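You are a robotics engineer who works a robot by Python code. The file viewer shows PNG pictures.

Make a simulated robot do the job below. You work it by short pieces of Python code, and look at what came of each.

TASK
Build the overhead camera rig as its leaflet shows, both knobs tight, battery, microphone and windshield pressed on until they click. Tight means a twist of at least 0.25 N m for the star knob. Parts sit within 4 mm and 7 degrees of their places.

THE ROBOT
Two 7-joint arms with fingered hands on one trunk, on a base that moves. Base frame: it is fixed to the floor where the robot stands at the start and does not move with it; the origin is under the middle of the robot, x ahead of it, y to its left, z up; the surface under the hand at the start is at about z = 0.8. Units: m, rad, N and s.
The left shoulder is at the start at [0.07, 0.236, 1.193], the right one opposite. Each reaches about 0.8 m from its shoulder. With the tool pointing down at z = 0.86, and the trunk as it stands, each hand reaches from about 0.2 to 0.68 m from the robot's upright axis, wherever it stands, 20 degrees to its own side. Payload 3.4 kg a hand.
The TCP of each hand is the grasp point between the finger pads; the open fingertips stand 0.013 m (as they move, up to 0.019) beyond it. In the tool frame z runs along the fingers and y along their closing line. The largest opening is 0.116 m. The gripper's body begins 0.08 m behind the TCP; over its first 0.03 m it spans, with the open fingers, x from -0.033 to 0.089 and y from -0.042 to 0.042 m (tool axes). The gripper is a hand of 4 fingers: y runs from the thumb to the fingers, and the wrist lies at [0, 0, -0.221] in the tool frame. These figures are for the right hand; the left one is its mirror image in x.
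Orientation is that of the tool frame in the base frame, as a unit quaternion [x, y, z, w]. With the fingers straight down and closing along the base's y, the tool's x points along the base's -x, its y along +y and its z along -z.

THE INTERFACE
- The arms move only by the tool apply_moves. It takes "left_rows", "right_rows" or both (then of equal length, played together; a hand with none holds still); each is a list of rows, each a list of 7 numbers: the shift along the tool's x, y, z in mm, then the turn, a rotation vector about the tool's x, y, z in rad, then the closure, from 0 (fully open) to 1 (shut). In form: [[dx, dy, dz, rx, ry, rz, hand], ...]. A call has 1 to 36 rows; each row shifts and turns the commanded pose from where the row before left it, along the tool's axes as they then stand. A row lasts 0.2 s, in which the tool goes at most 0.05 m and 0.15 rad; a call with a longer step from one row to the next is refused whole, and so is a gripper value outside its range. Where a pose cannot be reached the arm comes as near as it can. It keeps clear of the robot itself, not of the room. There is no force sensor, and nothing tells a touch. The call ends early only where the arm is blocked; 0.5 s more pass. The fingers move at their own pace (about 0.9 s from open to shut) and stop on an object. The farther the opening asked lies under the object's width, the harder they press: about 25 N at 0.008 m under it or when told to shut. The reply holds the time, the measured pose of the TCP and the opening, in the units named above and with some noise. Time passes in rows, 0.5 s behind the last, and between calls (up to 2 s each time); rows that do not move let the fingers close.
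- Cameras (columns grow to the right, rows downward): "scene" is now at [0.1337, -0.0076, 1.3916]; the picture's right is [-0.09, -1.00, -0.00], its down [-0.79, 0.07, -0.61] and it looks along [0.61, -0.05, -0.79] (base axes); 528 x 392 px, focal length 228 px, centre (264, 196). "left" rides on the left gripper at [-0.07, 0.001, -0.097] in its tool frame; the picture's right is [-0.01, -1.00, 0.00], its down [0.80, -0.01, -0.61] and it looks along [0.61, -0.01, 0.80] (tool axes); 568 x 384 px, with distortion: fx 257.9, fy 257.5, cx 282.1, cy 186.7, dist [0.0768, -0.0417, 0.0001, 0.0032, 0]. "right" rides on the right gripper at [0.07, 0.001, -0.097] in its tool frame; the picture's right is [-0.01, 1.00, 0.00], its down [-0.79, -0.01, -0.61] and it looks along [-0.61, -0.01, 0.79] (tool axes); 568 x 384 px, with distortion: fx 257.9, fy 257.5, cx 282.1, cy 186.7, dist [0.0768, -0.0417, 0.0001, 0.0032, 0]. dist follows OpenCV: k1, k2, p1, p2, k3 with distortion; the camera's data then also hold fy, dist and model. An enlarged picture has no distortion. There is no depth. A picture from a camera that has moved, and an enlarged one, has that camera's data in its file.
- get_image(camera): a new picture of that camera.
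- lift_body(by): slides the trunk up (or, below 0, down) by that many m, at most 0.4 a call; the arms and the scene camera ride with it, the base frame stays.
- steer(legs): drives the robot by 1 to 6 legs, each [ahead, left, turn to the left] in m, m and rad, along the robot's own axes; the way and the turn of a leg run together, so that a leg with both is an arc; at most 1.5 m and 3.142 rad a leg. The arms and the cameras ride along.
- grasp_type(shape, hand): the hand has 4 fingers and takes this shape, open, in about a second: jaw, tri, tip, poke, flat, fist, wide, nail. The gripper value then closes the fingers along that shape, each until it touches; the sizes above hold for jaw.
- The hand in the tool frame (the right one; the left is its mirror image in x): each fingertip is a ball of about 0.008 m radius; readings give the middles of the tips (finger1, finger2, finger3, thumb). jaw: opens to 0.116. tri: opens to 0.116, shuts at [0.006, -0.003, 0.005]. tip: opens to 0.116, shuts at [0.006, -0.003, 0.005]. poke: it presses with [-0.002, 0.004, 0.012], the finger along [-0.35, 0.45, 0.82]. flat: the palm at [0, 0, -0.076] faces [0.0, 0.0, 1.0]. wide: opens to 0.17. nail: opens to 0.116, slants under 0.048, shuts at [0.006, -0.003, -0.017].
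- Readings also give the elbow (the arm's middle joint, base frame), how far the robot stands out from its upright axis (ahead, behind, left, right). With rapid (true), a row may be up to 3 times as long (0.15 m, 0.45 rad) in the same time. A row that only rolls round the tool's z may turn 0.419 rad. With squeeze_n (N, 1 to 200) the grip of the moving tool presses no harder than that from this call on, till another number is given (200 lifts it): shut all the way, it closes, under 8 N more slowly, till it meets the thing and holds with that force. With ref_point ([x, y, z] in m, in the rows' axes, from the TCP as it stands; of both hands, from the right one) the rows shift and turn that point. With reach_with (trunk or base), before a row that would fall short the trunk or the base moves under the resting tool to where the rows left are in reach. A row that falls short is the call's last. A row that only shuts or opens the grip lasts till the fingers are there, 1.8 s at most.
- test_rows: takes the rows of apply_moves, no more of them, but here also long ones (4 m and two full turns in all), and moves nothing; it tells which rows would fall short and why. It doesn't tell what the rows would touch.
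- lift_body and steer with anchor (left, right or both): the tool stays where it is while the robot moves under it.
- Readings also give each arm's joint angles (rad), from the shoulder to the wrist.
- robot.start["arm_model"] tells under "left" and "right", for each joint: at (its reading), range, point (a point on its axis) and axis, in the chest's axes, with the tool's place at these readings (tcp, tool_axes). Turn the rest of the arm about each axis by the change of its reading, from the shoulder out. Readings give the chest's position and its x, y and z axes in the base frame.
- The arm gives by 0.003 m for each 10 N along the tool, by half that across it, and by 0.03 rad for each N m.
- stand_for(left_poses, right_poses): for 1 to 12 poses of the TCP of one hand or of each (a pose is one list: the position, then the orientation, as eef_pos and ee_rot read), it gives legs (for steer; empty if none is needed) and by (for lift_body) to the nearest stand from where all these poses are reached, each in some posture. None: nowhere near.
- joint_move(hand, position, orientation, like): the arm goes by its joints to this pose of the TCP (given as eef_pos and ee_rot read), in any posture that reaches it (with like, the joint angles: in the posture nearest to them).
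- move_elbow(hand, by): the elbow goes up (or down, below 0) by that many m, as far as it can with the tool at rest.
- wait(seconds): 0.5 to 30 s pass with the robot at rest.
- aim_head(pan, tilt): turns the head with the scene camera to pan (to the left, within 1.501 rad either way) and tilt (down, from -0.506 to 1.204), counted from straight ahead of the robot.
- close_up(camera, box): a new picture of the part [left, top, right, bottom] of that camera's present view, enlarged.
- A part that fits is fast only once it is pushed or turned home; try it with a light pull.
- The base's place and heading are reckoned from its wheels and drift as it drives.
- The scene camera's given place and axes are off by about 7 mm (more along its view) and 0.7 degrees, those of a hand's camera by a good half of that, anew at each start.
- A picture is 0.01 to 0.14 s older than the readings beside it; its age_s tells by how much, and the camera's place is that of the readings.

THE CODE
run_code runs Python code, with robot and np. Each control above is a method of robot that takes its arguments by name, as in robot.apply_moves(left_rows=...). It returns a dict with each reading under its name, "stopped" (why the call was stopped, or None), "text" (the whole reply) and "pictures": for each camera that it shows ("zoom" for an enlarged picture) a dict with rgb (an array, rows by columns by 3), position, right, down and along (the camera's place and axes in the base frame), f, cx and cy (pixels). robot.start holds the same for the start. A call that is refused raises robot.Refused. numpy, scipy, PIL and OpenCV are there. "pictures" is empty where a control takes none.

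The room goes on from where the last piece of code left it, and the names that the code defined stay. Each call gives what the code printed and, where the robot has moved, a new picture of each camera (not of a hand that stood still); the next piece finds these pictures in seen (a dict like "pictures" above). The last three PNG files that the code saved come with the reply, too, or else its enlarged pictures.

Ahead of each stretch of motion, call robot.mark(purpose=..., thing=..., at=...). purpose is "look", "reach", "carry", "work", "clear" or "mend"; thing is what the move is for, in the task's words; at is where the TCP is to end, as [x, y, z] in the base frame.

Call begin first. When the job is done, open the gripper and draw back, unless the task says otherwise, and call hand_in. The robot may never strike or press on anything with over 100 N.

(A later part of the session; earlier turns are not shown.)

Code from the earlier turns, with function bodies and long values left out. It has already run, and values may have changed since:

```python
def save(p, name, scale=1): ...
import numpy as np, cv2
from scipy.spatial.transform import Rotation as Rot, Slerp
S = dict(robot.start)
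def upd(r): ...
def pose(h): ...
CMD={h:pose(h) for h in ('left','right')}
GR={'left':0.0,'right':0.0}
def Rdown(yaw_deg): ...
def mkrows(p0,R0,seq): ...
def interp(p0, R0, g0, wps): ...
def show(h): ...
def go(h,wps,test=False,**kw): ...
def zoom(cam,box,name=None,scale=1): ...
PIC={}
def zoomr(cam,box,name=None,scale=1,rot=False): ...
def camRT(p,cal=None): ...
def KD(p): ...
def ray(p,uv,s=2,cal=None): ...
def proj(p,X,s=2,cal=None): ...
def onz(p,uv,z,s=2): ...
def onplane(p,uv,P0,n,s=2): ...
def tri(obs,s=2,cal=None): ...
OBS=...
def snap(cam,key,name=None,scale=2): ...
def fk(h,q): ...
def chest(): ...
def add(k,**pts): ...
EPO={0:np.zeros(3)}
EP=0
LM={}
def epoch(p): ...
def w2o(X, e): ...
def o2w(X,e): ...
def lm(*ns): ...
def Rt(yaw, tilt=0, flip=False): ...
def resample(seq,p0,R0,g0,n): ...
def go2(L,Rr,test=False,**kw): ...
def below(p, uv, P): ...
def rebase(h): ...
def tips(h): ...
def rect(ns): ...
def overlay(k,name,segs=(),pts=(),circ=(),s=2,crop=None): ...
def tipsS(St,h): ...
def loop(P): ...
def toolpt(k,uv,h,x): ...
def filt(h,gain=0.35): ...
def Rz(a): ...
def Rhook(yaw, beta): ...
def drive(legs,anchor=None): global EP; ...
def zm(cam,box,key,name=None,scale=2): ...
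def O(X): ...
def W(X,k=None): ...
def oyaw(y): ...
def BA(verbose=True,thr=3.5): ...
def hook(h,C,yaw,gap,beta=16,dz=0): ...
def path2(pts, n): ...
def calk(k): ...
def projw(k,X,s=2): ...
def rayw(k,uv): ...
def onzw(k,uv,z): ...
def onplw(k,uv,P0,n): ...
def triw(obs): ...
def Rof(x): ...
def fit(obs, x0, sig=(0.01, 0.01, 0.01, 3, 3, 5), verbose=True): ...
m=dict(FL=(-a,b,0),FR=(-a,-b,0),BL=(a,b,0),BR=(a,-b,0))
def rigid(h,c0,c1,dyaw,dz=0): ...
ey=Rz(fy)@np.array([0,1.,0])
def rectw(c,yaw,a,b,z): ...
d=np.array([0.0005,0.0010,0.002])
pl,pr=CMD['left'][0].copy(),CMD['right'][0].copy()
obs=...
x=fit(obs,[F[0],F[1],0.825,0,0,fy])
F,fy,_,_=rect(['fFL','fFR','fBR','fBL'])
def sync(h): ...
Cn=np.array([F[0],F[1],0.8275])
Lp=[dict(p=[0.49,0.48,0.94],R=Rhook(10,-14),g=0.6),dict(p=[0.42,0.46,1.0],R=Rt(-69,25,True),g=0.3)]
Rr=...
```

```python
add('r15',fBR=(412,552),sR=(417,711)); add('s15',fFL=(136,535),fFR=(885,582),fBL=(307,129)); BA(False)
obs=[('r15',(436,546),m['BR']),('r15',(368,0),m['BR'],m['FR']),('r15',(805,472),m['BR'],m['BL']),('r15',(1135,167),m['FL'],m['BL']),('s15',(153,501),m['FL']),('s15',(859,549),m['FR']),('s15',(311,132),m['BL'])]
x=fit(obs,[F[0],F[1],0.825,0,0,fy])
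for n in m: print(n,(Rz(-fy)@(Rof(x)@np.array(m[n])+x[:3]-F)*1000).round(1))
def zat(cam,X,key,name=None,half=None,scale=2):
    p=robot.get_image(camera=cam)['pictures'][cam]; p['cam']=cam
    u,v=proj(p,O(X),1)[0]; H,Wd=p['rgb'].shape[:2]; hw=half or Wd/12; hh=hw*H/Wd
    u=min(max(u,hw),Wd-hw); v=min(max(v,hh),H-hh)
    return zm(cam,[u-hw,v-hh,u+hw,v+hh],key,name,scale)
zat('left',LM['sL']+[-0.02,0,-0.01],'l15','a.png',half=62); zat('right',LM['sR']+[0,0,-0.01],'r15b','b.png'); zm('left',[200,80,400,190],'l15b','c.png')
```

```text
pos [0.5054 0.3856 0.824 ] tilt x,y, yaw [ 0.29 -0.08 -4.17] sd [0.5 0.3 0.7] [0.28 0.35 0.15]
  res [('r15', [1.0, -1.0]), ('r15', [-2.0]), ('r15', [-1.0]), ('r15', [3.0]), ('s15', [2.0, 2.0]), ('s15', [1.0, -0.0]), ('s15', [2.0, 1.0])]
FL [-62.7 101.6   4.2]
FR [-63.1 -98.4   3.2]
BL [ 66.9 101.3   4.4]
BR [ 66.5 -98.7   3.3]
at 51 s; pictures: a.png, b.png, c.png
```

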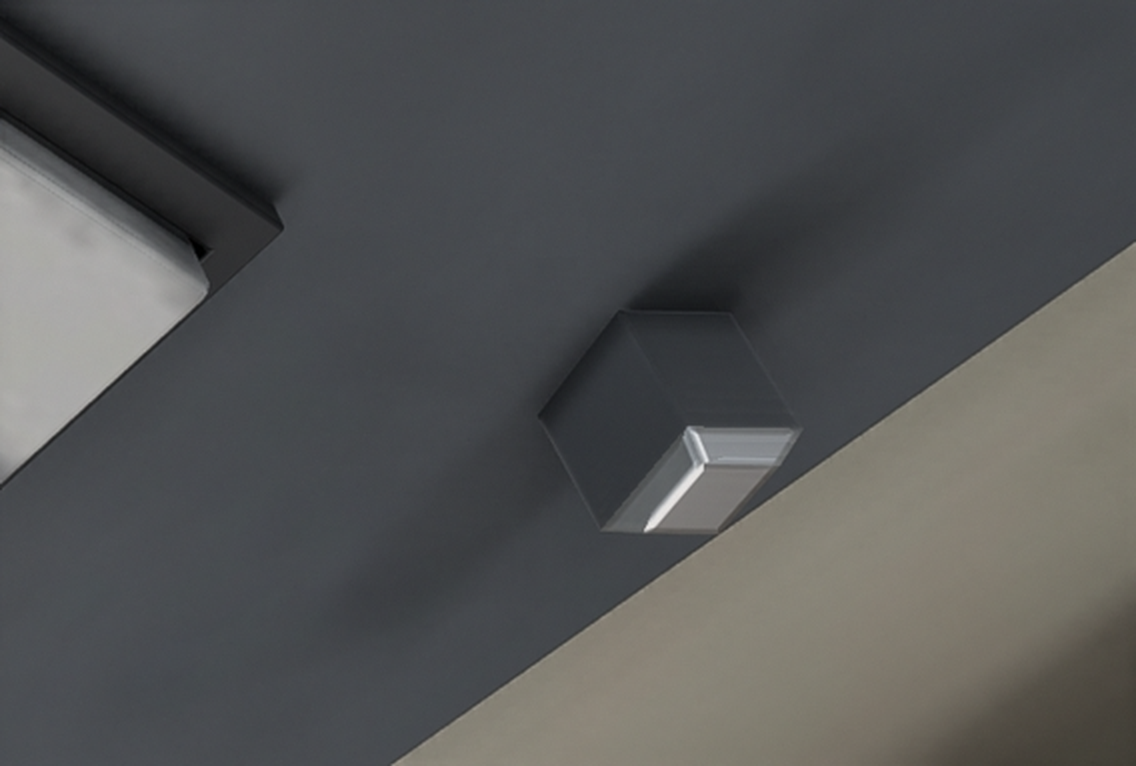

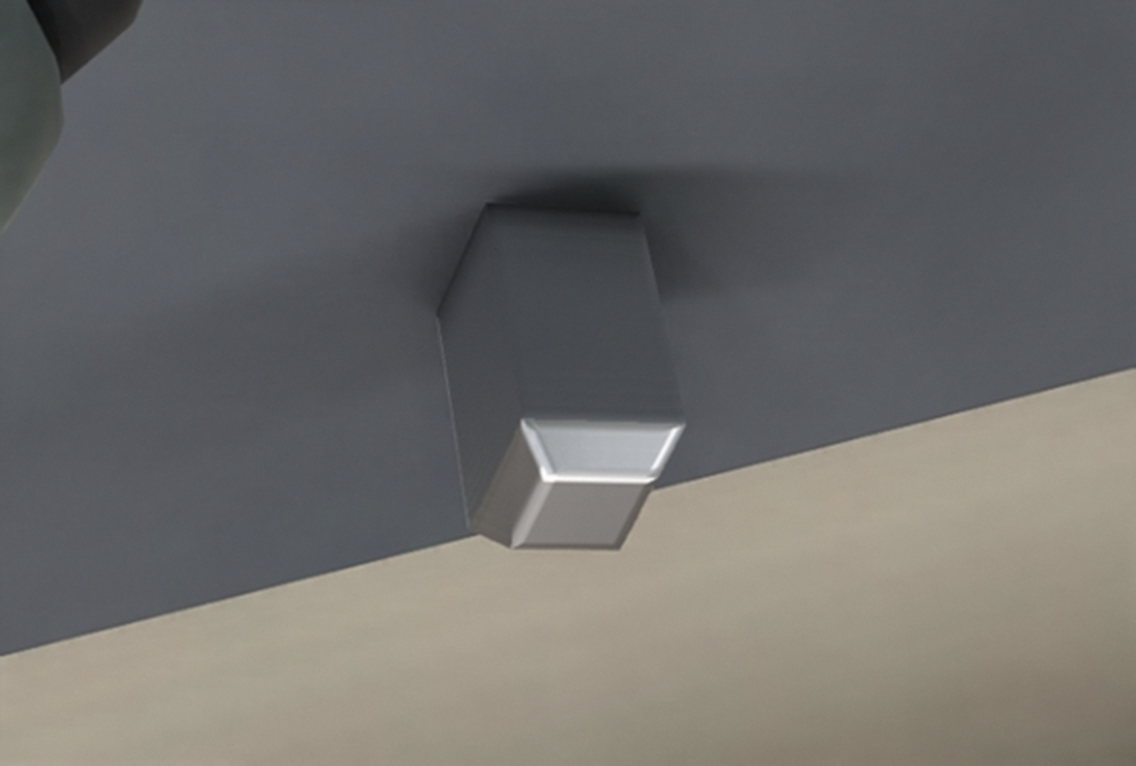

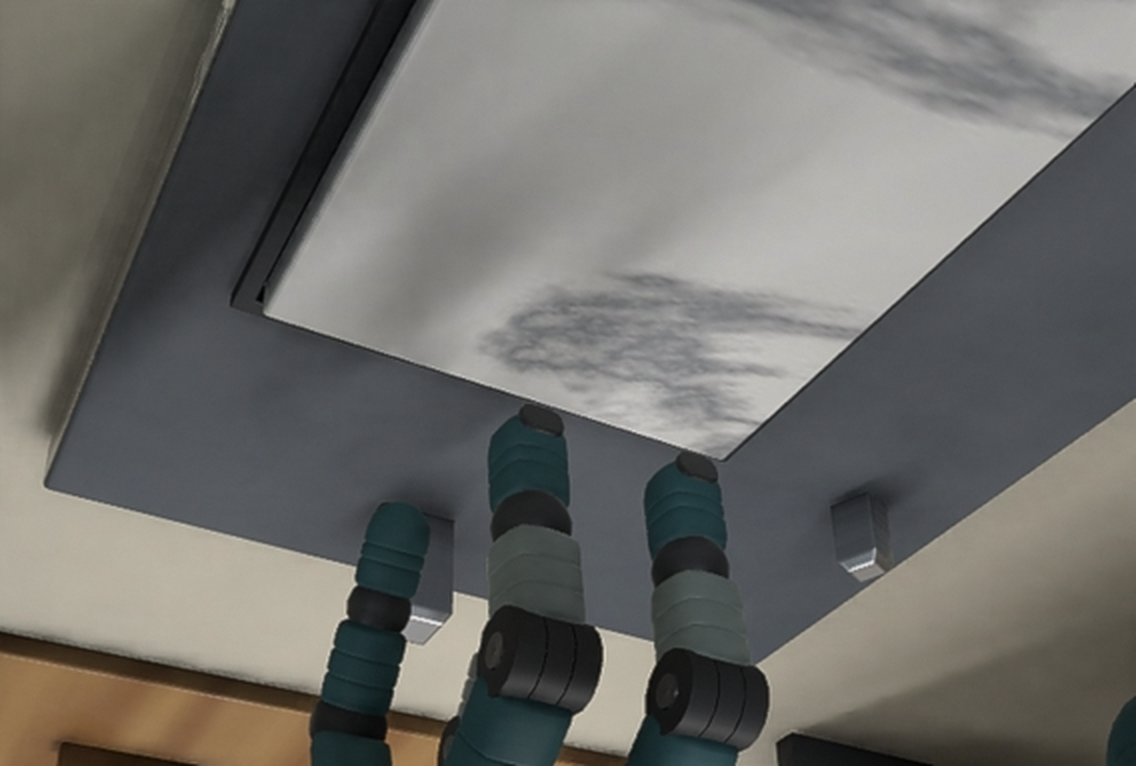

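```python
add('r15b',sR=(583,514)); add('l15',sL=(713,498),fBL=(284,229),fiBL=(214,248)); add('l15b',fFR=(231,306),pFR=(45,486),sR=(868,572)); BA()
lm('sR','sL','pegR','pegL','pFR','fFL','tFL')
zp=LM['pFR'][2]
def sq(k,uvs,z):
    P=[onzw(k,u,z) for u in uvs]; out=[]
    for i in range(len(P)-1):
        d=P[i+1]-P[i]; out.append((round(1000*np.linalg.norm(d),1),round(np.degrees(np.arctan2(d[1],d[0])),1)))
    print(k,[tuple(map(float,o)) for o in out],(P[0]+P[2])/2); return P
def belw(k,uv,P):
    c,d=rayw(k,uv); t=((np.array(P)-c)[:2]@d[:2])/(d[:2]@d[:2]); return c+d*t
P=sq('r15b',[(437,315),(487,204),(639,213)],zp); print(belw('r15b',(521,420),P[1]))
sq('r15b',[(512,548),(546,479),(654,480),(619,549)],LM['sR'][2])
P=sq('l15',[(538,416),(620,311),(731,311)],zp); print(belw('l15',(687,427),P[1]))
sq('l15',[(646,531),(706,464),(781,465),(718,533)],LM['sL'][2])
P=sq('l2',[(464,535),(516,507),(551,563)][:2]+[(516,507)],zp)
print(sync('left')*1000,sync('right')*1000)
```

```text
scene [ 1.6 -1.6  7.2] [0.22 0.68 0.11] sd [1.1 1.2 1. ] [0.09 0.09 0.07]
right [-0.5  1.2  4.9] [ 0.08 -0.08  0.41] sd [0.8 0.9 1. ] [0.11 0.12 0.08]
left [-1.6  1.5 -5.4] [-0.12 -0.1  -0.38] sd [0.6 0.9 1. ] [0.11 0.09 0.08]
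epoch 1 [ 0.  -0.6] 0.05
rms 0.94 n 494
  big r11 sR [1.8 7.3]
  big t2 standA_tl [3.6 2.6]
sR [0.6168 0.2642 0.8384] [0.7 0.6 1.3]
sL [0.6339 0.4878 0.8384] [0.9 0.8 1.3]
pegR [0.5004 0.204  0.8517] [0.6 0.6 1.3]
pegL [0.5272 0.5641 0.8517] [1.1 1.1 1.4]
pFR [0.3946 0.1816 0.8151] [0.6 0.7 1.4]
fFL [0.4406 0.4954 0.8206] [0.8 0.7 1.3]
tFL [0.3892 0.057  0.8081] [0.6 0.6 1.5]
r15b [(12.2, 151.1), (11.8, 61.4)] [0.619  0.2641 0.8151]
[0.6108 0.2617 0.8341]
r15b [(7.4, 151.1), (7.7, 62.2), (7.5, -28.5)] [0.6169 0.2642 0.8384]
l15 [(12.0, 110.3), (11.8, 22.1)] [0.6351 0.4873 0.8151]
[0.6275 0.4906 0.8341]
l15 [(7.8, 108.8), (7.7, 21.3), (7.9, -71.2)] [0.6338 0.4878 0.8384]
l2 [(17.6, -2.7), (0.0, 0.0)] [0.501  0.211  0.8151]
[ 0.444  -0.0867 -1.5257] [-0.5182  0.9225  0.7897]
at 51 s; pictures: scene
```

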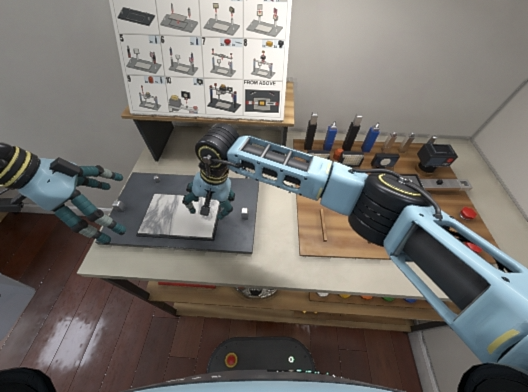

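```python
def leg(target):
    x0,y0,h0=BASE; th=np.radians(target[2]-h0); D=Rz(-h0)[:2,:2]@(np.array(target[:2])-[x0,y0])
    M=np.eye(2) if abs(th)<1e-6 else np.array([[np.sin(th),-(1-np.cos(th))],[1-np.cos(th),np.sin(th)]])/th
    a=np.linalg.solve(M,D); return [float(a[0]),float(a[1]),float(th)]
def getbase():
    c,C=chest(); b=S['robot x, y, heading']; return [b[0],b[1],np.degrees(b[2])]
BASE=getbase(); print(BASE,leg([0.02,0.0,30]))
robot.mark(purpose='reach',thing='light stand',at=[0.782,-0.353,0.888])
r=go('right',[dict(p=[0.51,0.27,0.93],R=Rhook(-4,10)),dict(p=[0.55,0.08,1.0],R=Rt(-4,8)),dict(p=[0.61,-0.25,1.02],R=Rt(-3,20))])
r=upd(robot.grasp_type(shape='tip',hand='right')); GR['right']=0; print(S['right_fingertips'],S['right_gripper_width'])
r=drive([leg([0.02,0.0,30])],anchor='right'); show('right'); show('left'); print(S['chest position'],S['right_elbow'])
r=upd(robot.aim_head(pan=-0.55,tilt=0.85))
print(sync('left')*1000,sync('right')*1000)
```

```text
[0.0296, 0.1561, np.float64(-0.17188733853924698)] [-0.05002808605680952, -0.15009901002715642, 0.5265987755982988]
right pos [ 0.6093 -0.2497  1.0222] err mm [-0.7  0.3  2.2] rot err deg [-0.16 -0.05 -0.06] w 0.0547 q [1.307, 1.119, -1.101, 1.484, -1.836, 1.463, 1.937]
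[[0.0186, 0.0653, 0.0047], [-0.0185, 0.064, 0.0048], [-0.019, -0.0651, 0.0048], [0.0182, -0.0647, 0.0048]] 0.1151
[0.0191, -0.0004, 0.524] [0.471, 0.263, 0.574, 0.592]
right pos [ 0.6092 -0.2502  1.0226] err mm [0. 0. 0.] rot err deg [0. 0. 0.] w 0.1155 q [1.258, 1.899, -1.21, 2.082, -1.705, 1.326, 2.375]
left pos [0.2097 0.4573 0.9986] err mm [0. 0. 0.] rot err deg [0. 0. 0.] w 0.1175 q [1.237, 1.665, -1.237, 2.169, -1.251, 1.218, 0.826]
[0.0214, 0.0034, 1.1953] [0.2856, -0.4266, 1.2239]
[-1.4534  0.6973 -0.1342] [ 0.2816  0.2961 -0.6805]
at 63 s; pictures: scene, right, left
```

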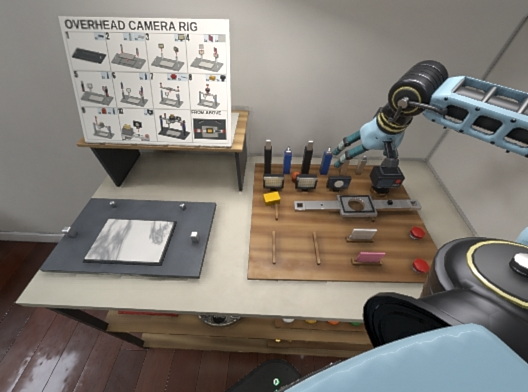

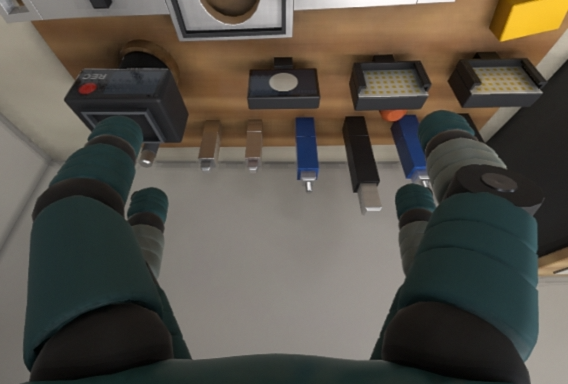

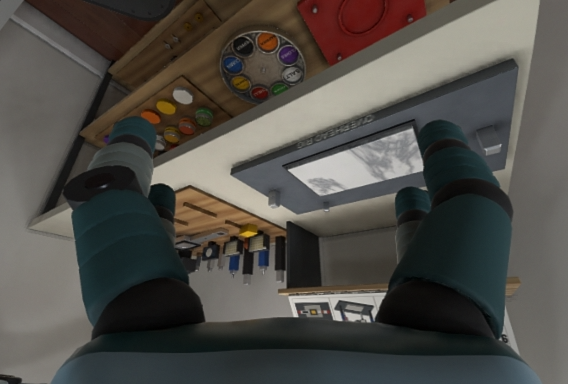

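```python
zm('right',[130,60,400,230],'r16','a.png'); zm('scene',[70,185,222,290],'s16','b.png')
go('right',[dict(p=[0.755,-0.352,0.955],R=Rt(-3,20),g=0.7),dict(p=[0.78,-0.353,0.888])],test=True)
r=go('right',[dict(p=[0.755,-0.352,0.955],R=Rt(-3,20),g=0.7)]); print(S['right_fingertips'])
zm('right',[100,20,468,300],'r17','c.png')
```

```text
7 every row is in reach
right fingertips at the last pose, as now bent (base frame): [[0.768, -0.286, 0.876], [0.803, -0.288, 0.889], [0.796, -0.42, 0.889], [0.762, -0.418, 0.877]]
right pos [ 0.7554 -0.3513  0.9533] err mm [ 0.4  0.7 -1.7] rot err deg [ 0.09  0.07 -0.13] w 0.0375 q [1.162, 1.506, -1.239, 1.183, -1.66, 1.152, 1.845]
[[0.0189, 0.0254, 0.0045], [-0.0191, 0.0253, 0.0038], [-0.0191, -0.0255, 0.0045], [0.018, -0.0263, 0.0045]]
at 65 s; pictures: scene, right, a.png, b.png, c.png
```

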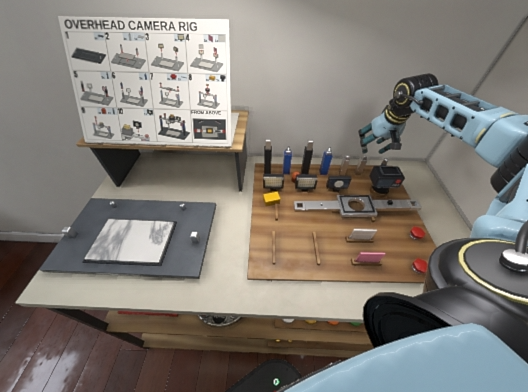

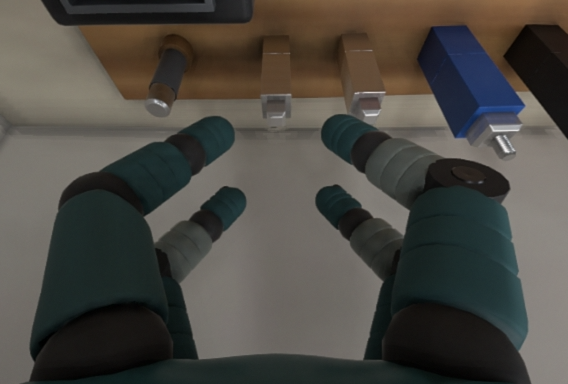

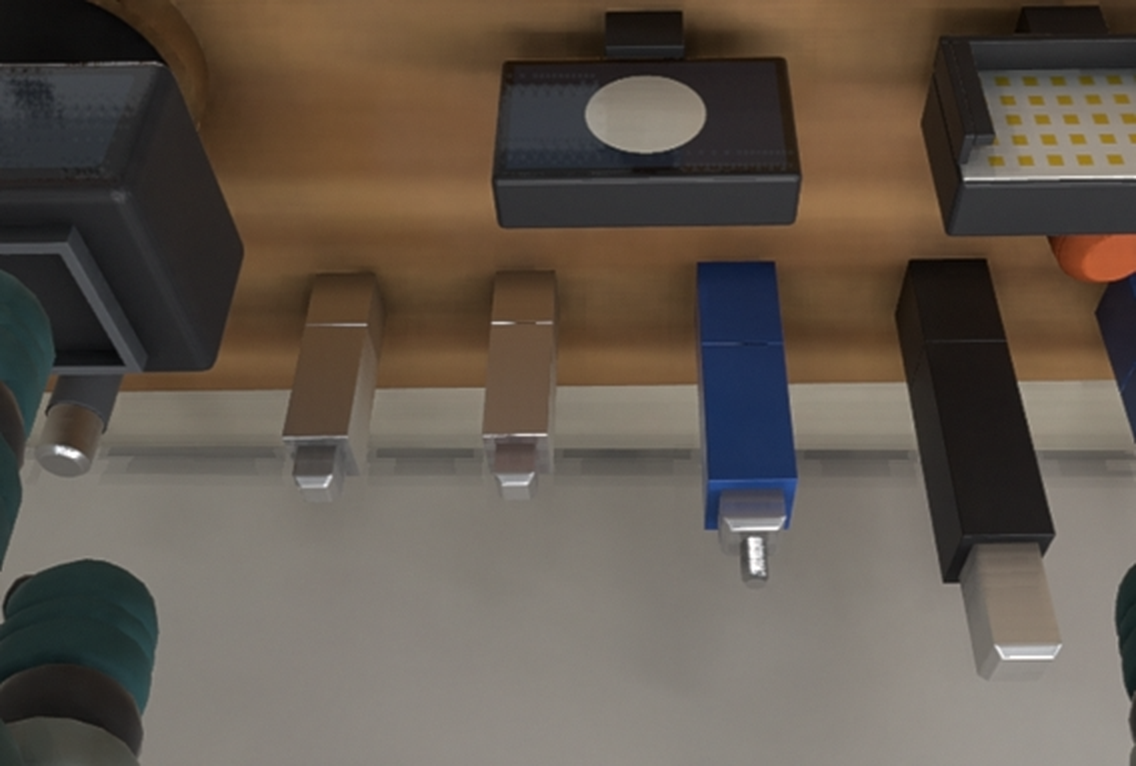

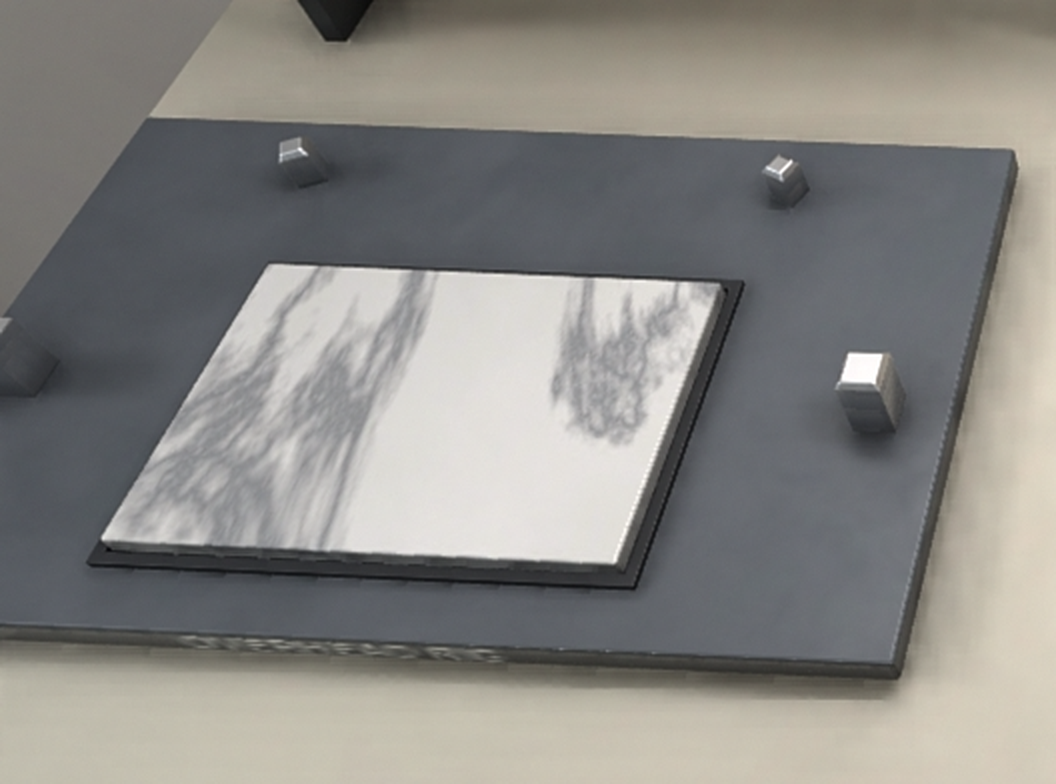

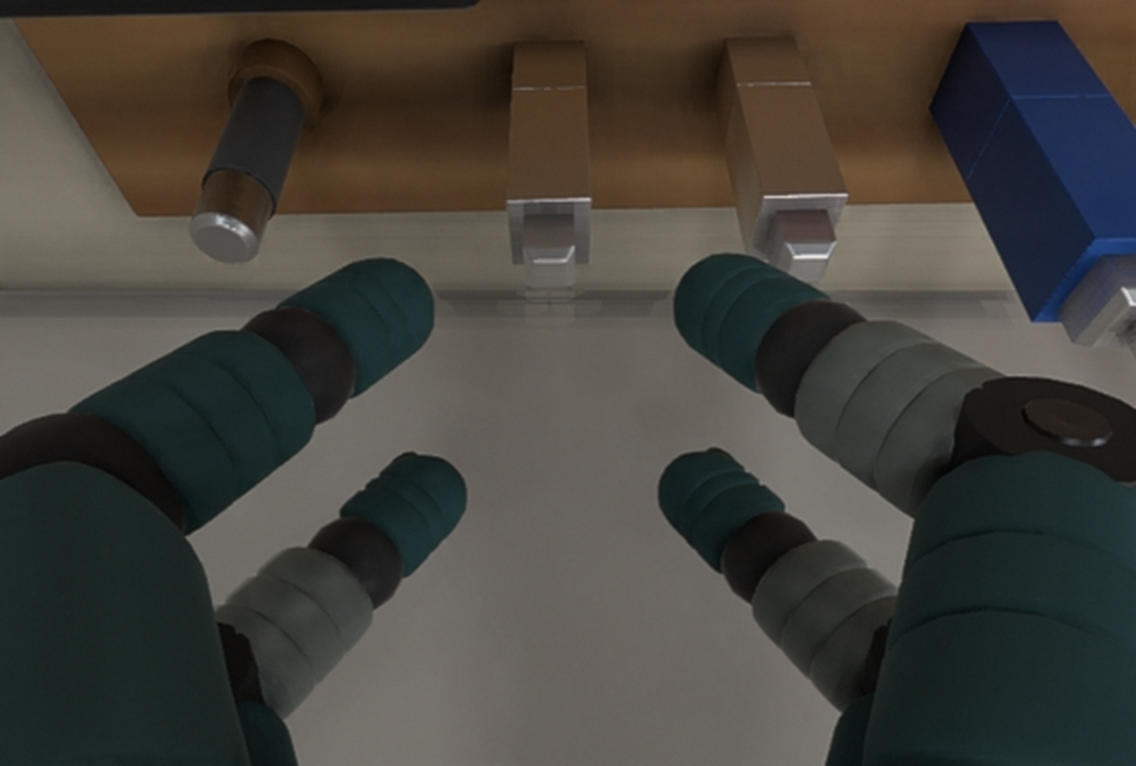

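```python
add('r16',standB_tl=(347,436),standB_tr=(283,437),standA_tl=(548,434),standA_tr=(484,435),blueB_tl=(797,478),blueB_tr=(708,480),blueB_bl=(775,262),blueB_br=(697,263),blackB_tl=(1054,533),blackB_tr=(962,535),mon_foot_l=(682,11),mon_foot_r=(606,12),mon_tl=(801,176),mon_tr=(493,180),bayFL=(77,238),bayBL=(148,370),mic=(63,458),standB_bl=(375,272))
add('r17',standB_tl=(590,197),standB_tr=(507,199),standA_tl=(847,193),standA_tr=(763,196),standB_bl=(584,41),blueB_bl=(1057,20),blueB_br=(967,23),blueB_tr=(1094,239),mic=(222,242),stB=(550,274),stA=(807,270))
add('l3b',stA=(1048,564),stB=(853,703)); add('t2',stA=(417,218),stB=(611,203))
add('s16',fFL=(87,563),fFR=(637,586),fBR=(744,281),pBL=(148,118),pBR=(1015,150),pFR=(896,664),pegR=(863,366),sR=(780,163),sL=(291,146))
OBS['sR']=[o for o in OBS['sR'] if o[0]!='r11']
BA(); lm('standB_tl','standB_tr','standA_tl','standA_tr','stA','stB','mic','sR','sL','standB_bl','bayFL','bayBL')
def boxc(tl,tr,half):
    d=LM[tl]-LM[tr]; yaw=np.degrees(np.arctan2(-d[0],d[1])); return (LM[tl]+LM[tr])/2+Rz(yaw)@np.array([half,0,0]),yaw,np.linalg.norm(d)
print(boxc('standB_tl','standB_tr',0.01),boxc('standA_tl','standA_tr',0.01))
```

```text
scene [ 1.6 -1.8  7.2] [0.22 0.67 0.12] sd [1.  1.2 1. ] [0.09 0.08 0.07]
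right [-0.6  1.6  4.9] [ 0.17 -0.02  0.45] sd [0.8 0.9 1. ] [0.1  0.11 0.08]
left [-1.4  1.7 -5.6] [-0.12 -0.13 -0.37] sd [0.5 0.8 1. ] [0.11 0.09 0.08]
epoch 2 [-0.2  1.1] 0.24
rms 0.9 n 576
  big t2 standA_tl [4.1 3.3]
  big t2 standB_bl [-3.8  0.7]
standB_tl [ 0.7708 -0.3415  0.8781] [1.1 0.9 1.4]
standB_tr [ 0.7697 -0.3609  0.8782] [1.1 1.  1.4]
standA_tl [ 0.7738 -0.2818  0.8781] [1.  0.9 1.4]
standA_tr [ 0.7728 -0.3013  0.8782] [1.  0.9 1.4]
stA [ 0.784  -0.2915  0.8918] [1.1 0.9 1.4]
stB [ 0.7806 -0.3518  0.8918] [1.2 1.  1.4]
mic [ 0.7775 -0.4325  0.877 ] [1.6 1.3 1.7]
sR [0.6167 0.2642 0.839 ] [0.7 0.6 1.3]
sL [0.6336 0.4877 0.839 ] [0.8 0.7 1.3]
standB_bl [ 0.7707 -0.3419  0.8087] [1.1 1.  1.4]
bayFL [ 0.6707 -0.368   0.9043] [1.2 1.  1.5]
bayBL [ 0.7113 -0.3706  0.9043] [1.3 1.  1.5]
(array([ 0.7802, -0.3518,  0.8781]), np.float64(-3.169652714911846), np.float64(0.019424827855055685)) (array([ 0.7833, -0.2921,  0.8782]), np.float64(-2.8094737815632653), np.float64(0.019551282367994326))
at 65 s; pictures: none, as the robot has not moved
```

```python
print('PIP',toolpt('r17',(1068,421),'right',0.0295)*1000)
NEAR=np.array([0.0187,0,0.0045])
def pin(X,yaw,tilt,off=NEAR,flip=False,**kw):
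    R=Rt(oyaw(yaw),tilt,flip); return dict(p=O(X)-R@off,R=R,**kw)
def gw(w): return 1-w/0.116
cB=np.array([0.7804,-0.3518,0.871]); yB=-3.0
filt('right',0.4)
robot.mark(purpose='reach',thing='light stand',at=list(pin(cB,yB,26)['p']))
r=go('right',[pin(cB+[-0.008,0,0.03],yB,26,g=gw(0.032),n=2),pin(cB,yB,26,n=3)]); print(tips('right'))
zm('right',[150,20,420,230],'r18','a.png'); zat('scene',cB,'s18','b.png')
```

```text
PIP [ 29.5     46.3641 -39.568 ]
right pos [ 0.7945 -0.3577  0.8822] err mm [ 0.6 -0.7 -1. ] rot err deg [-0.11 -0.01  0.16] w 0.0329 q [1.038, 1.347, -1.283, 0.942, -1.614, 0.866, 1.763]
[[ 0.78   -0.3337  0.8711]
 [ 0.8149 -0.3352  0.886 ]
 [ 0.8113 -0.3827  0.8868]
 [ 0.7792 -0.3811  0.8701]]
at 66 s; pictures: scene, right, a.png, b.png
```

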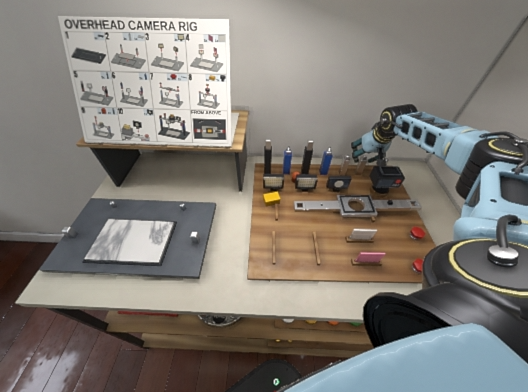

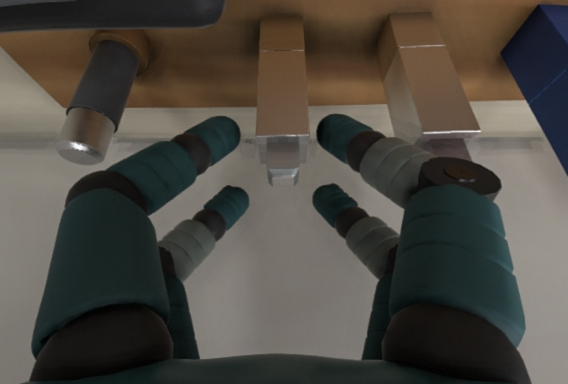

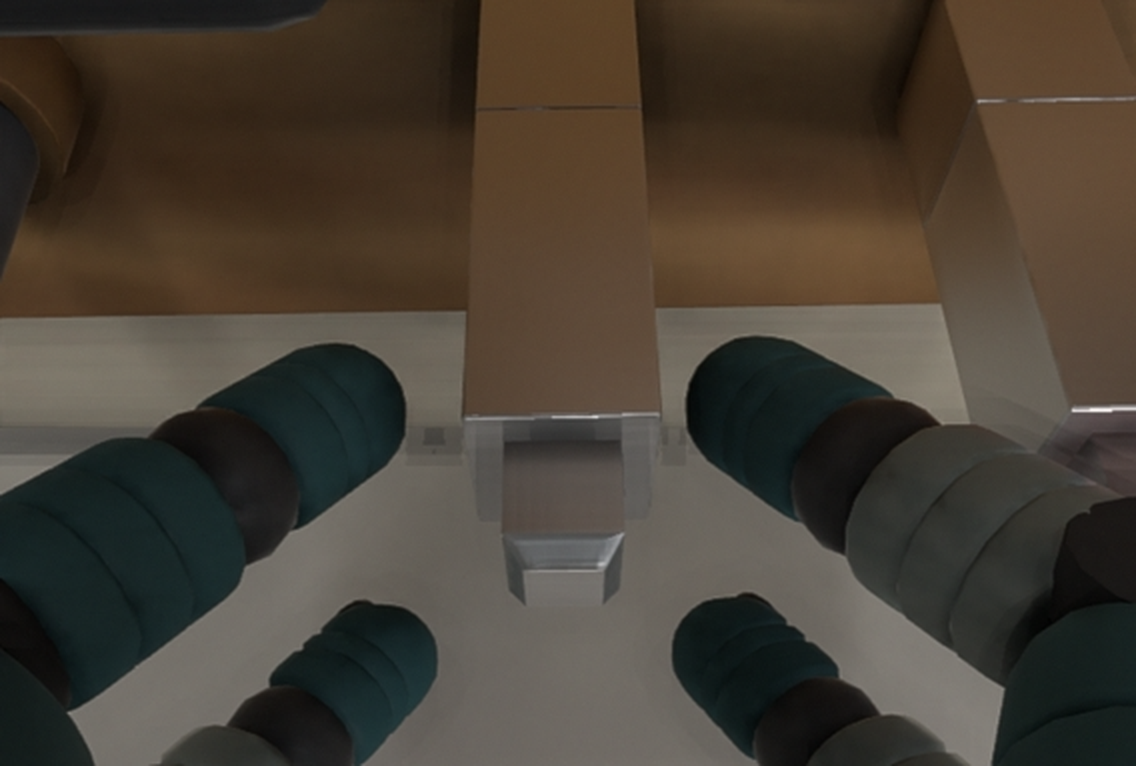

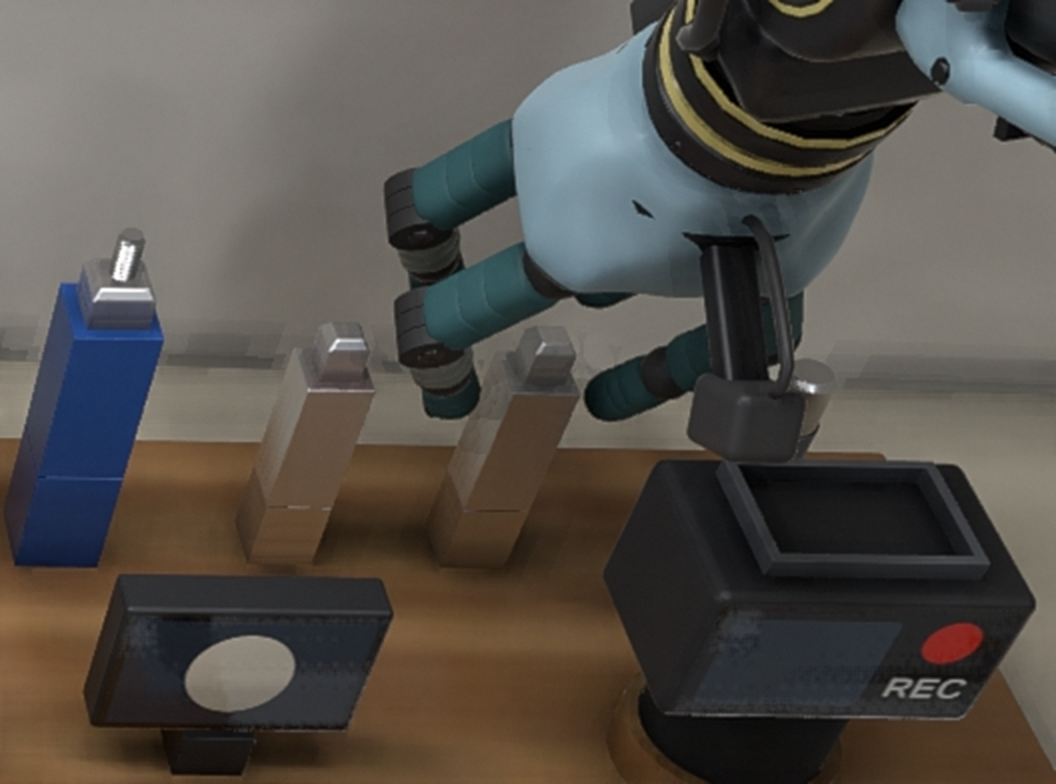

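```python
add('r18',standB_tl=(660,414),standB_tr=(463,417),stB=(565,587),standA_tr=(1070,409))
add('s18',stA=(341,331),stB=(547,335),standA_tl=(305,391),standA_tr=(374,391),standB_tl=(511,393),standB_tr=(580,393),blueB_tl=(76,340),blueB_tr=(162,339),blueB_bl=(15,566),blueB_br=(98,566),bayFL=(765,558),bayFR=(991,560),bayBL=(716,461),bayBR=(937,464),mic=(815,371))
OBS['standA_tl']=[o for o in OBS['standA_tl'] if o[0]!='t2']; OBS['standB_bl']=[o for o in OBS['standB_bl'] if o[0]!='t2']
BA(); print(boxc('standB_tl','standB_tr',0.01),boxc('standA_tl','standA_tr',0.01), W(tips('right')[[0,3]].mean(0)))
p0=CMD['right'][0]+[0,0.0015,0]
r=go('right',[dict(p=p0),dict(g=1.0,gnow=True)],squeeze_n=14); print(S['right_fingertips'])
zm('right',[150,0,420,210],'r19','a.png')
robot.mark(purpose='carry',thing='light stand',at=[0.617,0.264,0.88])
r=go('right',[dict(p=p0+[0,0,0.02],n=2)]); print(S['right_fingertips'])
zm('right',[150,0,420,210],'r20','b.png'); zat('scene',cB,'s20','c.png')
```

```text
scene [ 2.  -1.4  7. ] [0.26 0.64 0.14] sd [1.  1.2 1. ] [0.08 0.08 0.06]
right [-0.4  1.6  4.4] [ 0.1  -0.08  0.42] sd [0.8 0.9 0.9] [0.09 0.1  0.08]
left [-1.3  1.8 -5.9] [-0.13 -0.14 -0.39] sd [0.5 0.8 0.9] [0.1  0.09 0.08]
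epoch 2 [0.1 1. ] 0.23
rms 0.99 n 610
  big s18 mic [-5.4  4.3]
  big s18 stB [ 3.7 -0.7]
(array([ 0.781 , -0.3522,  0.8782]), np.float64(-3.107780798377812), np.float64(0.019518358253505102)) (array([ 0.784 , -0.2923,  0.8782]), np.float64(-2.3040605776941554), np.float64(0.01962973691125017)) [ 0.7811 -0.3533  0.8706]
right pos [ 0.7941 -0.3569  0.8825] err mm [ 0.2 -1.4 -0.7] rot err deg [-0.11 -0.12  0.16] w 0.0142 q [1.04, 1.344, -1.283, 0.944, -1.62, 0.867, 1.768]
[[0.019, 0.0184, 0.0053], [-0.0192, 0.0051, 0.0058], [-0.0188, -0.0098, 0.0045], [0.0179, -0.0178, 0.003]]
right pos [ 0.7945 -0.3562  0.9013] err mm [ 0.6 -0.7 -1.9] rot err deg [-0.11 -0.12  0.16] w 0.0112 q [1.072, 1.375, -1.267, 0.984, -1.644, 0.916, 1.782]
[[0.0183, 0.015, 0.0038], [-0.0192, 0.0047, 0.0035], [-0.0185, -0.0056, 0.0039], [0.0173, -0.0154, 0.0045]]
at 69 s; pictures: scene, right, a.png, b.png, c.png
```

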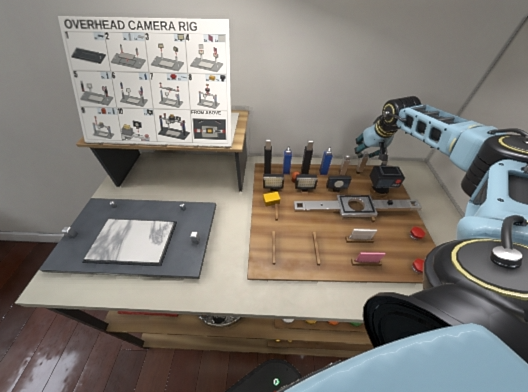

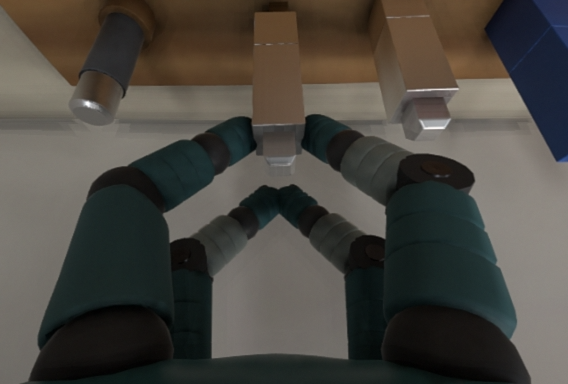

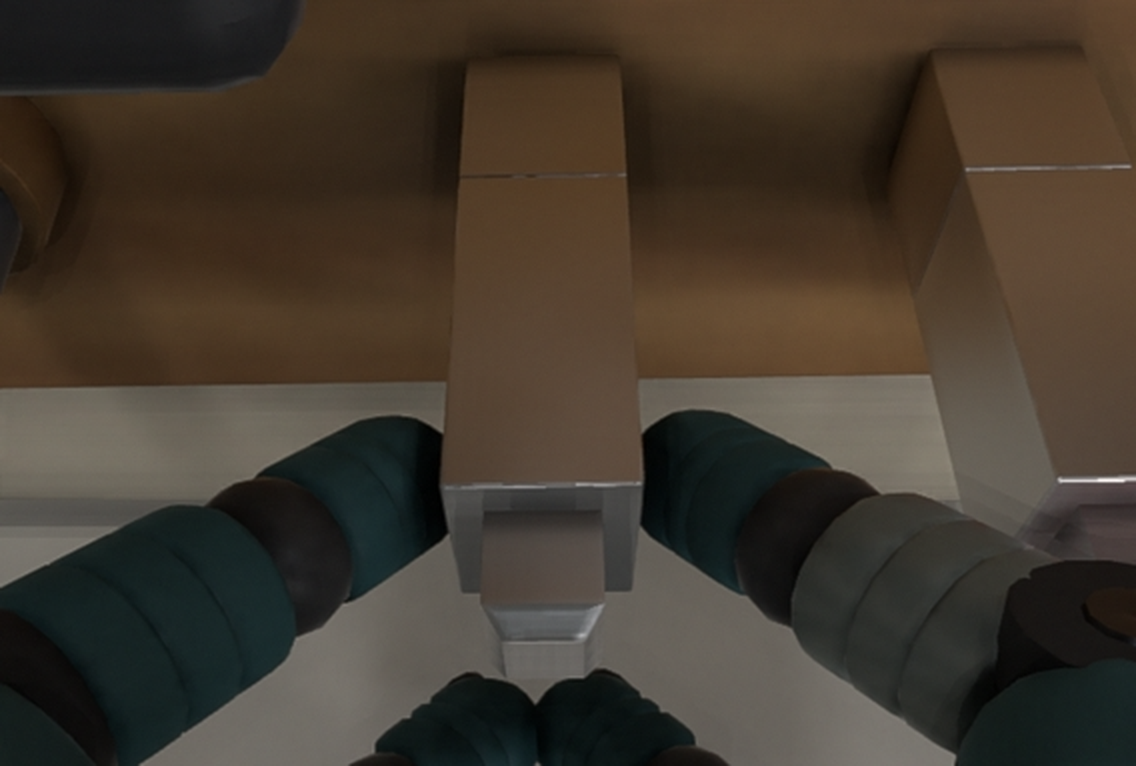

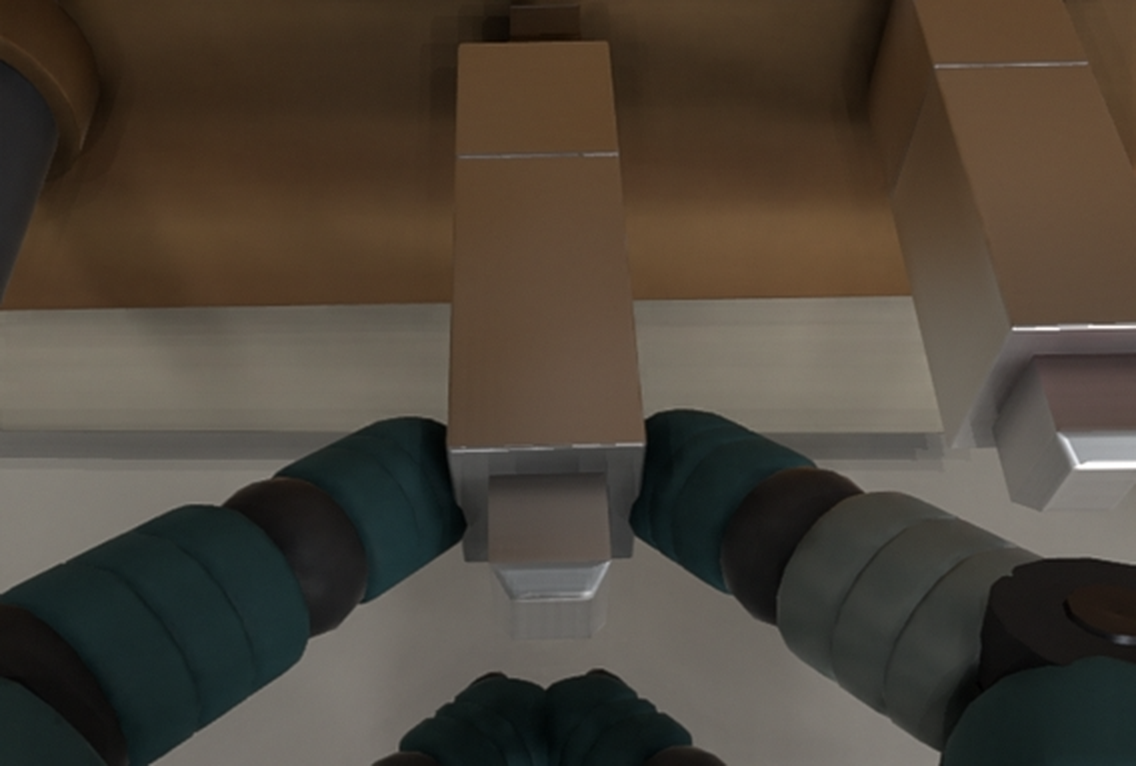

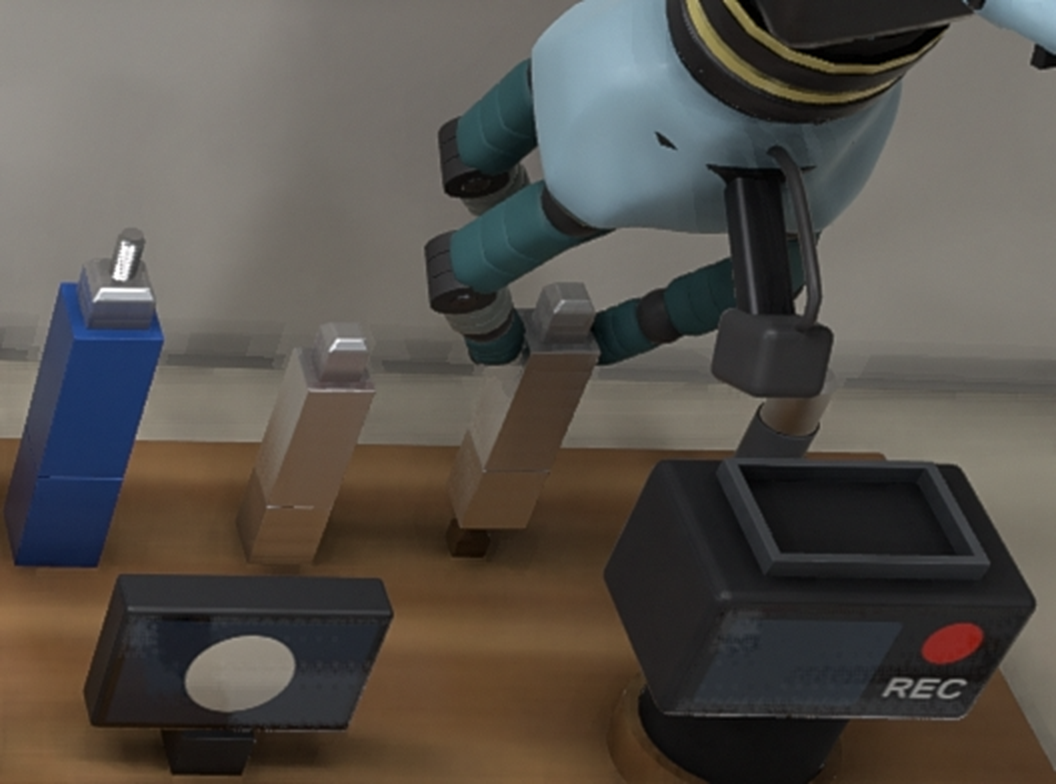

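```python
r=upd(robot.wait(seconds=0.5)); print(S['right_fingertips'],S['right_gripper_width'])
zm('right',[150,0,420,210],'r21','b.png')
def post(a,H,a2=None):
    # front = -x. T: top of the body (z=H), B: bottom (z=0); L = +y
    d={}
    for n,z in (('T',H),('B',0)):
        for f,xx in (('F',-a),('K',a)):
            for s,yy in (('L',a),('R',-a)): d[n+f+s]=(xx,yy,z)
    return d
ms=post(0.00985,0.0695)
for k,ob in (('r19',[((642,483),'TFL'),((443,486),'TFR'),((633,590),'TKL'),((461,592),'TKR'),((620,56),'BFL'),((467,59),'BFR')]),('r20',[((645,443),'TFL'),((448,448),'TFR'),((633,557),'TKL'),((466,561),'TKR'),((609,41),'BFL'),((459,44),'BFR')])):
    x=fit([(k,uv,ms[n]) for uv,n in ob],[0.781,-0.352,0.815,0,0,-3]); print(W(tipsS(PIC[k]['S'],'right')[[0,3]].mean(0)), 'top',Rof(x)@[0,0,0.0695]+x[:3])
```

```text
[[0.0183, 0.015, 0.0038], [-0.0192, 0.0047, 0.0035], [-0.0185, -0.0056, 0.0039], [0.0173, -0.0154, 0.0045]] 0.0112
pos [ 0.7794 -0.3514  0.8105] tilt x,y, yaw [ 0.07 -0.07 -2.84] sd [0.4 0.3 0.6] [0.26 0.48 0.72]
  res [('r19', [1.0, 0.0]), ('r19', [-1.0, -0.0]), ('r19', [-1.0, 0.0]), ('r19', [1.0, 0.0]), ('r19', [-1.0, 0.0]), ('r19', [1.0, -0.0])]
[ 0.7809 -0.3517  0.8706] top [ 0.7794 -0.3515  0.88  ]
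pos [ 0.781  -0.3535  0.8259] tilt x,y, yaw [-1.3  -0.85 -3.34] sd [0.4 0.3 0.7] [0.25 0.46 0.71]
  res [('r20', [0.0, 0.0]), ('r20', [-0.0, 0.0]), ('r20', [-0.0, -0.0]), ('r20', [-0.0, 0.0]), ('r20', [-1.0, -0.0]), ('r20', [1.0, 0.0])]
[ 0.7818 -0.3516  0.8897] top [ 0.7799 -0.3519  0.8954]
at 70 s; pictures: scene, b.png
```

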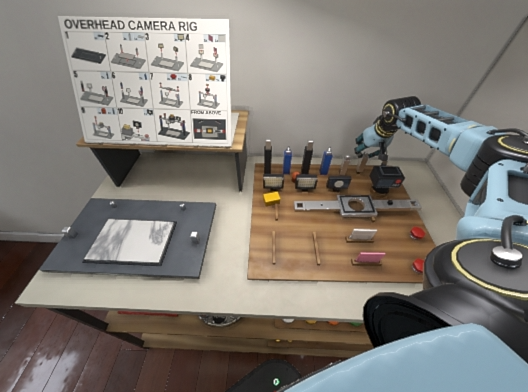

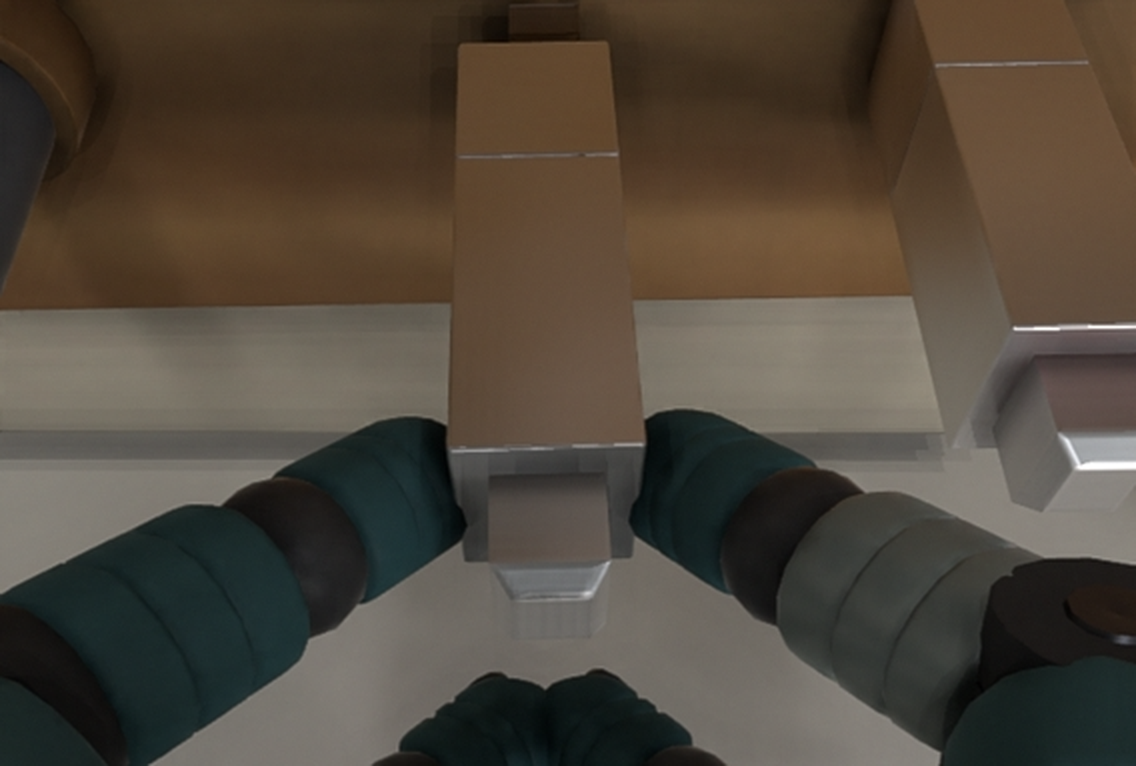

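```python
print('shelf',onplw('s2',(468,100),[0.71,0,0],[1,0,0]),onplw('s1',(385,303),[0.71,0,0],[1,0,0]))
def spline(h,wps,step=0.045,rstep=0.135,ease=True):
    # smooth path through way points (dicts p,R,g); returns single-row way points
    from scipy.interpolate import PchipInterpolator
    P=[CMD[h][0]];Rs=[CMD[h][1]];Gs=[GR[h]]
    for w in wps: P.append(np.array(w.get('p',P[-1]),float)); Rs.append(w.get('R',Rs[-1])); Gs.append(w.get('g',Gs[-1]))
    d=[max(np.linalg.norm(P[i+1]-P[i])/step,np.linalg.norm(Rot.from_matrix(Rs[i].T@Rs[i+1]).as_rotvec())/rstep,1e-3) for i in range(len(P)-1)]
    s=np.r_[0,np.cumsum(d)]; f=PchipInterpolator(s,np.array(P)); sl=Slerp(s,Rot.from_matrix(Rs))
    n=int(np.ceil(s[-1]))+(2 if ease else 0)
    while True:
        wgt=np.ones(n)
        if ease and n>3: wgt[0]=wgt[-1]=0.45; wgt[1]=wgt[-2]=0.85
        u=np.clip(np.cumsum(wgt)/wgt.sum()*s[-1],0,s[-1]); pp=f(u); RR=sl(u).as_matrix()
        dp=np.linalg.norm(np.diff(np.r_[[P[0]],pp],axis=0),axis=1); R2=[Rs[0]]+list(RR)
        dr=[np.linalg.norm(Rot.from_matrix(R2[i].T@R2[i+1]).as_rotvec()) for i in range(n)]
        if dp.max()<min(0.0495,step*1.1) and max(dr)<0.149: break
        n+=1
    return [dict(p=pp[i],R=RR[i],g=float(np.interp(u[i],s,Gs)),v=1,w=1) for i in range(n)]
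def inhand(h,x):
    # part pose (world) -> pose relative to the commanded tool pose
    p,R=CMD[h]; Ro=Rz(-np.degrees(EPO[EP][2]))@Rof(x); return R.T@(O(x[:3])-p), R.T@Ro
def put(ih,X,yaw,**kw):
    t,Q=ih; R=Rz(oyaw(yaw))@Q.T; return dict(p=O(X)-R@t,R=R,**kw)
xs=np.array([0.7823,-0.3535,0.8243,-1.3,-0.85,-3.3]); ih=inhand('right',xs)
sR=LM['sR']; tgt=np.array([sR[0],sR[1],0.852])
wps=spline('right',[put(ih,[0.775,-0.35,0.89],-3),put(ih,[0.72,-0.29,0.925],2),put(ih,[0.62,-0.03,0.925],30),put(ih,[0.607,0.21,0.895],58),put(ih,tgt,61)])
go('right',wps,test=True)
robot.mark(purpose='carry',thing='light stand',at=list(wps[-1]['p']))
r=go('right',wps)
zm('right',[170,0,400,190],'r22','a.png'); zat('scene',tgt+[0,0,0.015],'s22','b.png'); zat('left',tgt+[0,0,0.015],'l22','c.png')
```

```text
shelf [0.71   0.0689 0.9837] [0.71   0.0716 0.9768]
20 every row is in reach
right fingertips at the last pose, as now bent (base frame): [[0.602, 0.267, 0.918], [0.629, 0.292, 0.934], [0.637, 0.287, 0.934], [0.629, 0.253, 0.918]]
right pos [0.6247 0.272  0.9301] err mm [ 1.  -1.6 -0.7] rot err deg [-0.04 -0.1   0.16] w 0.0108 q [1.306, 0.34, -1.321, 1.098, -1.927, 1.159, 1.765]
at 75 s; pictures: scene, right, a.png, b.png, c.png
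```

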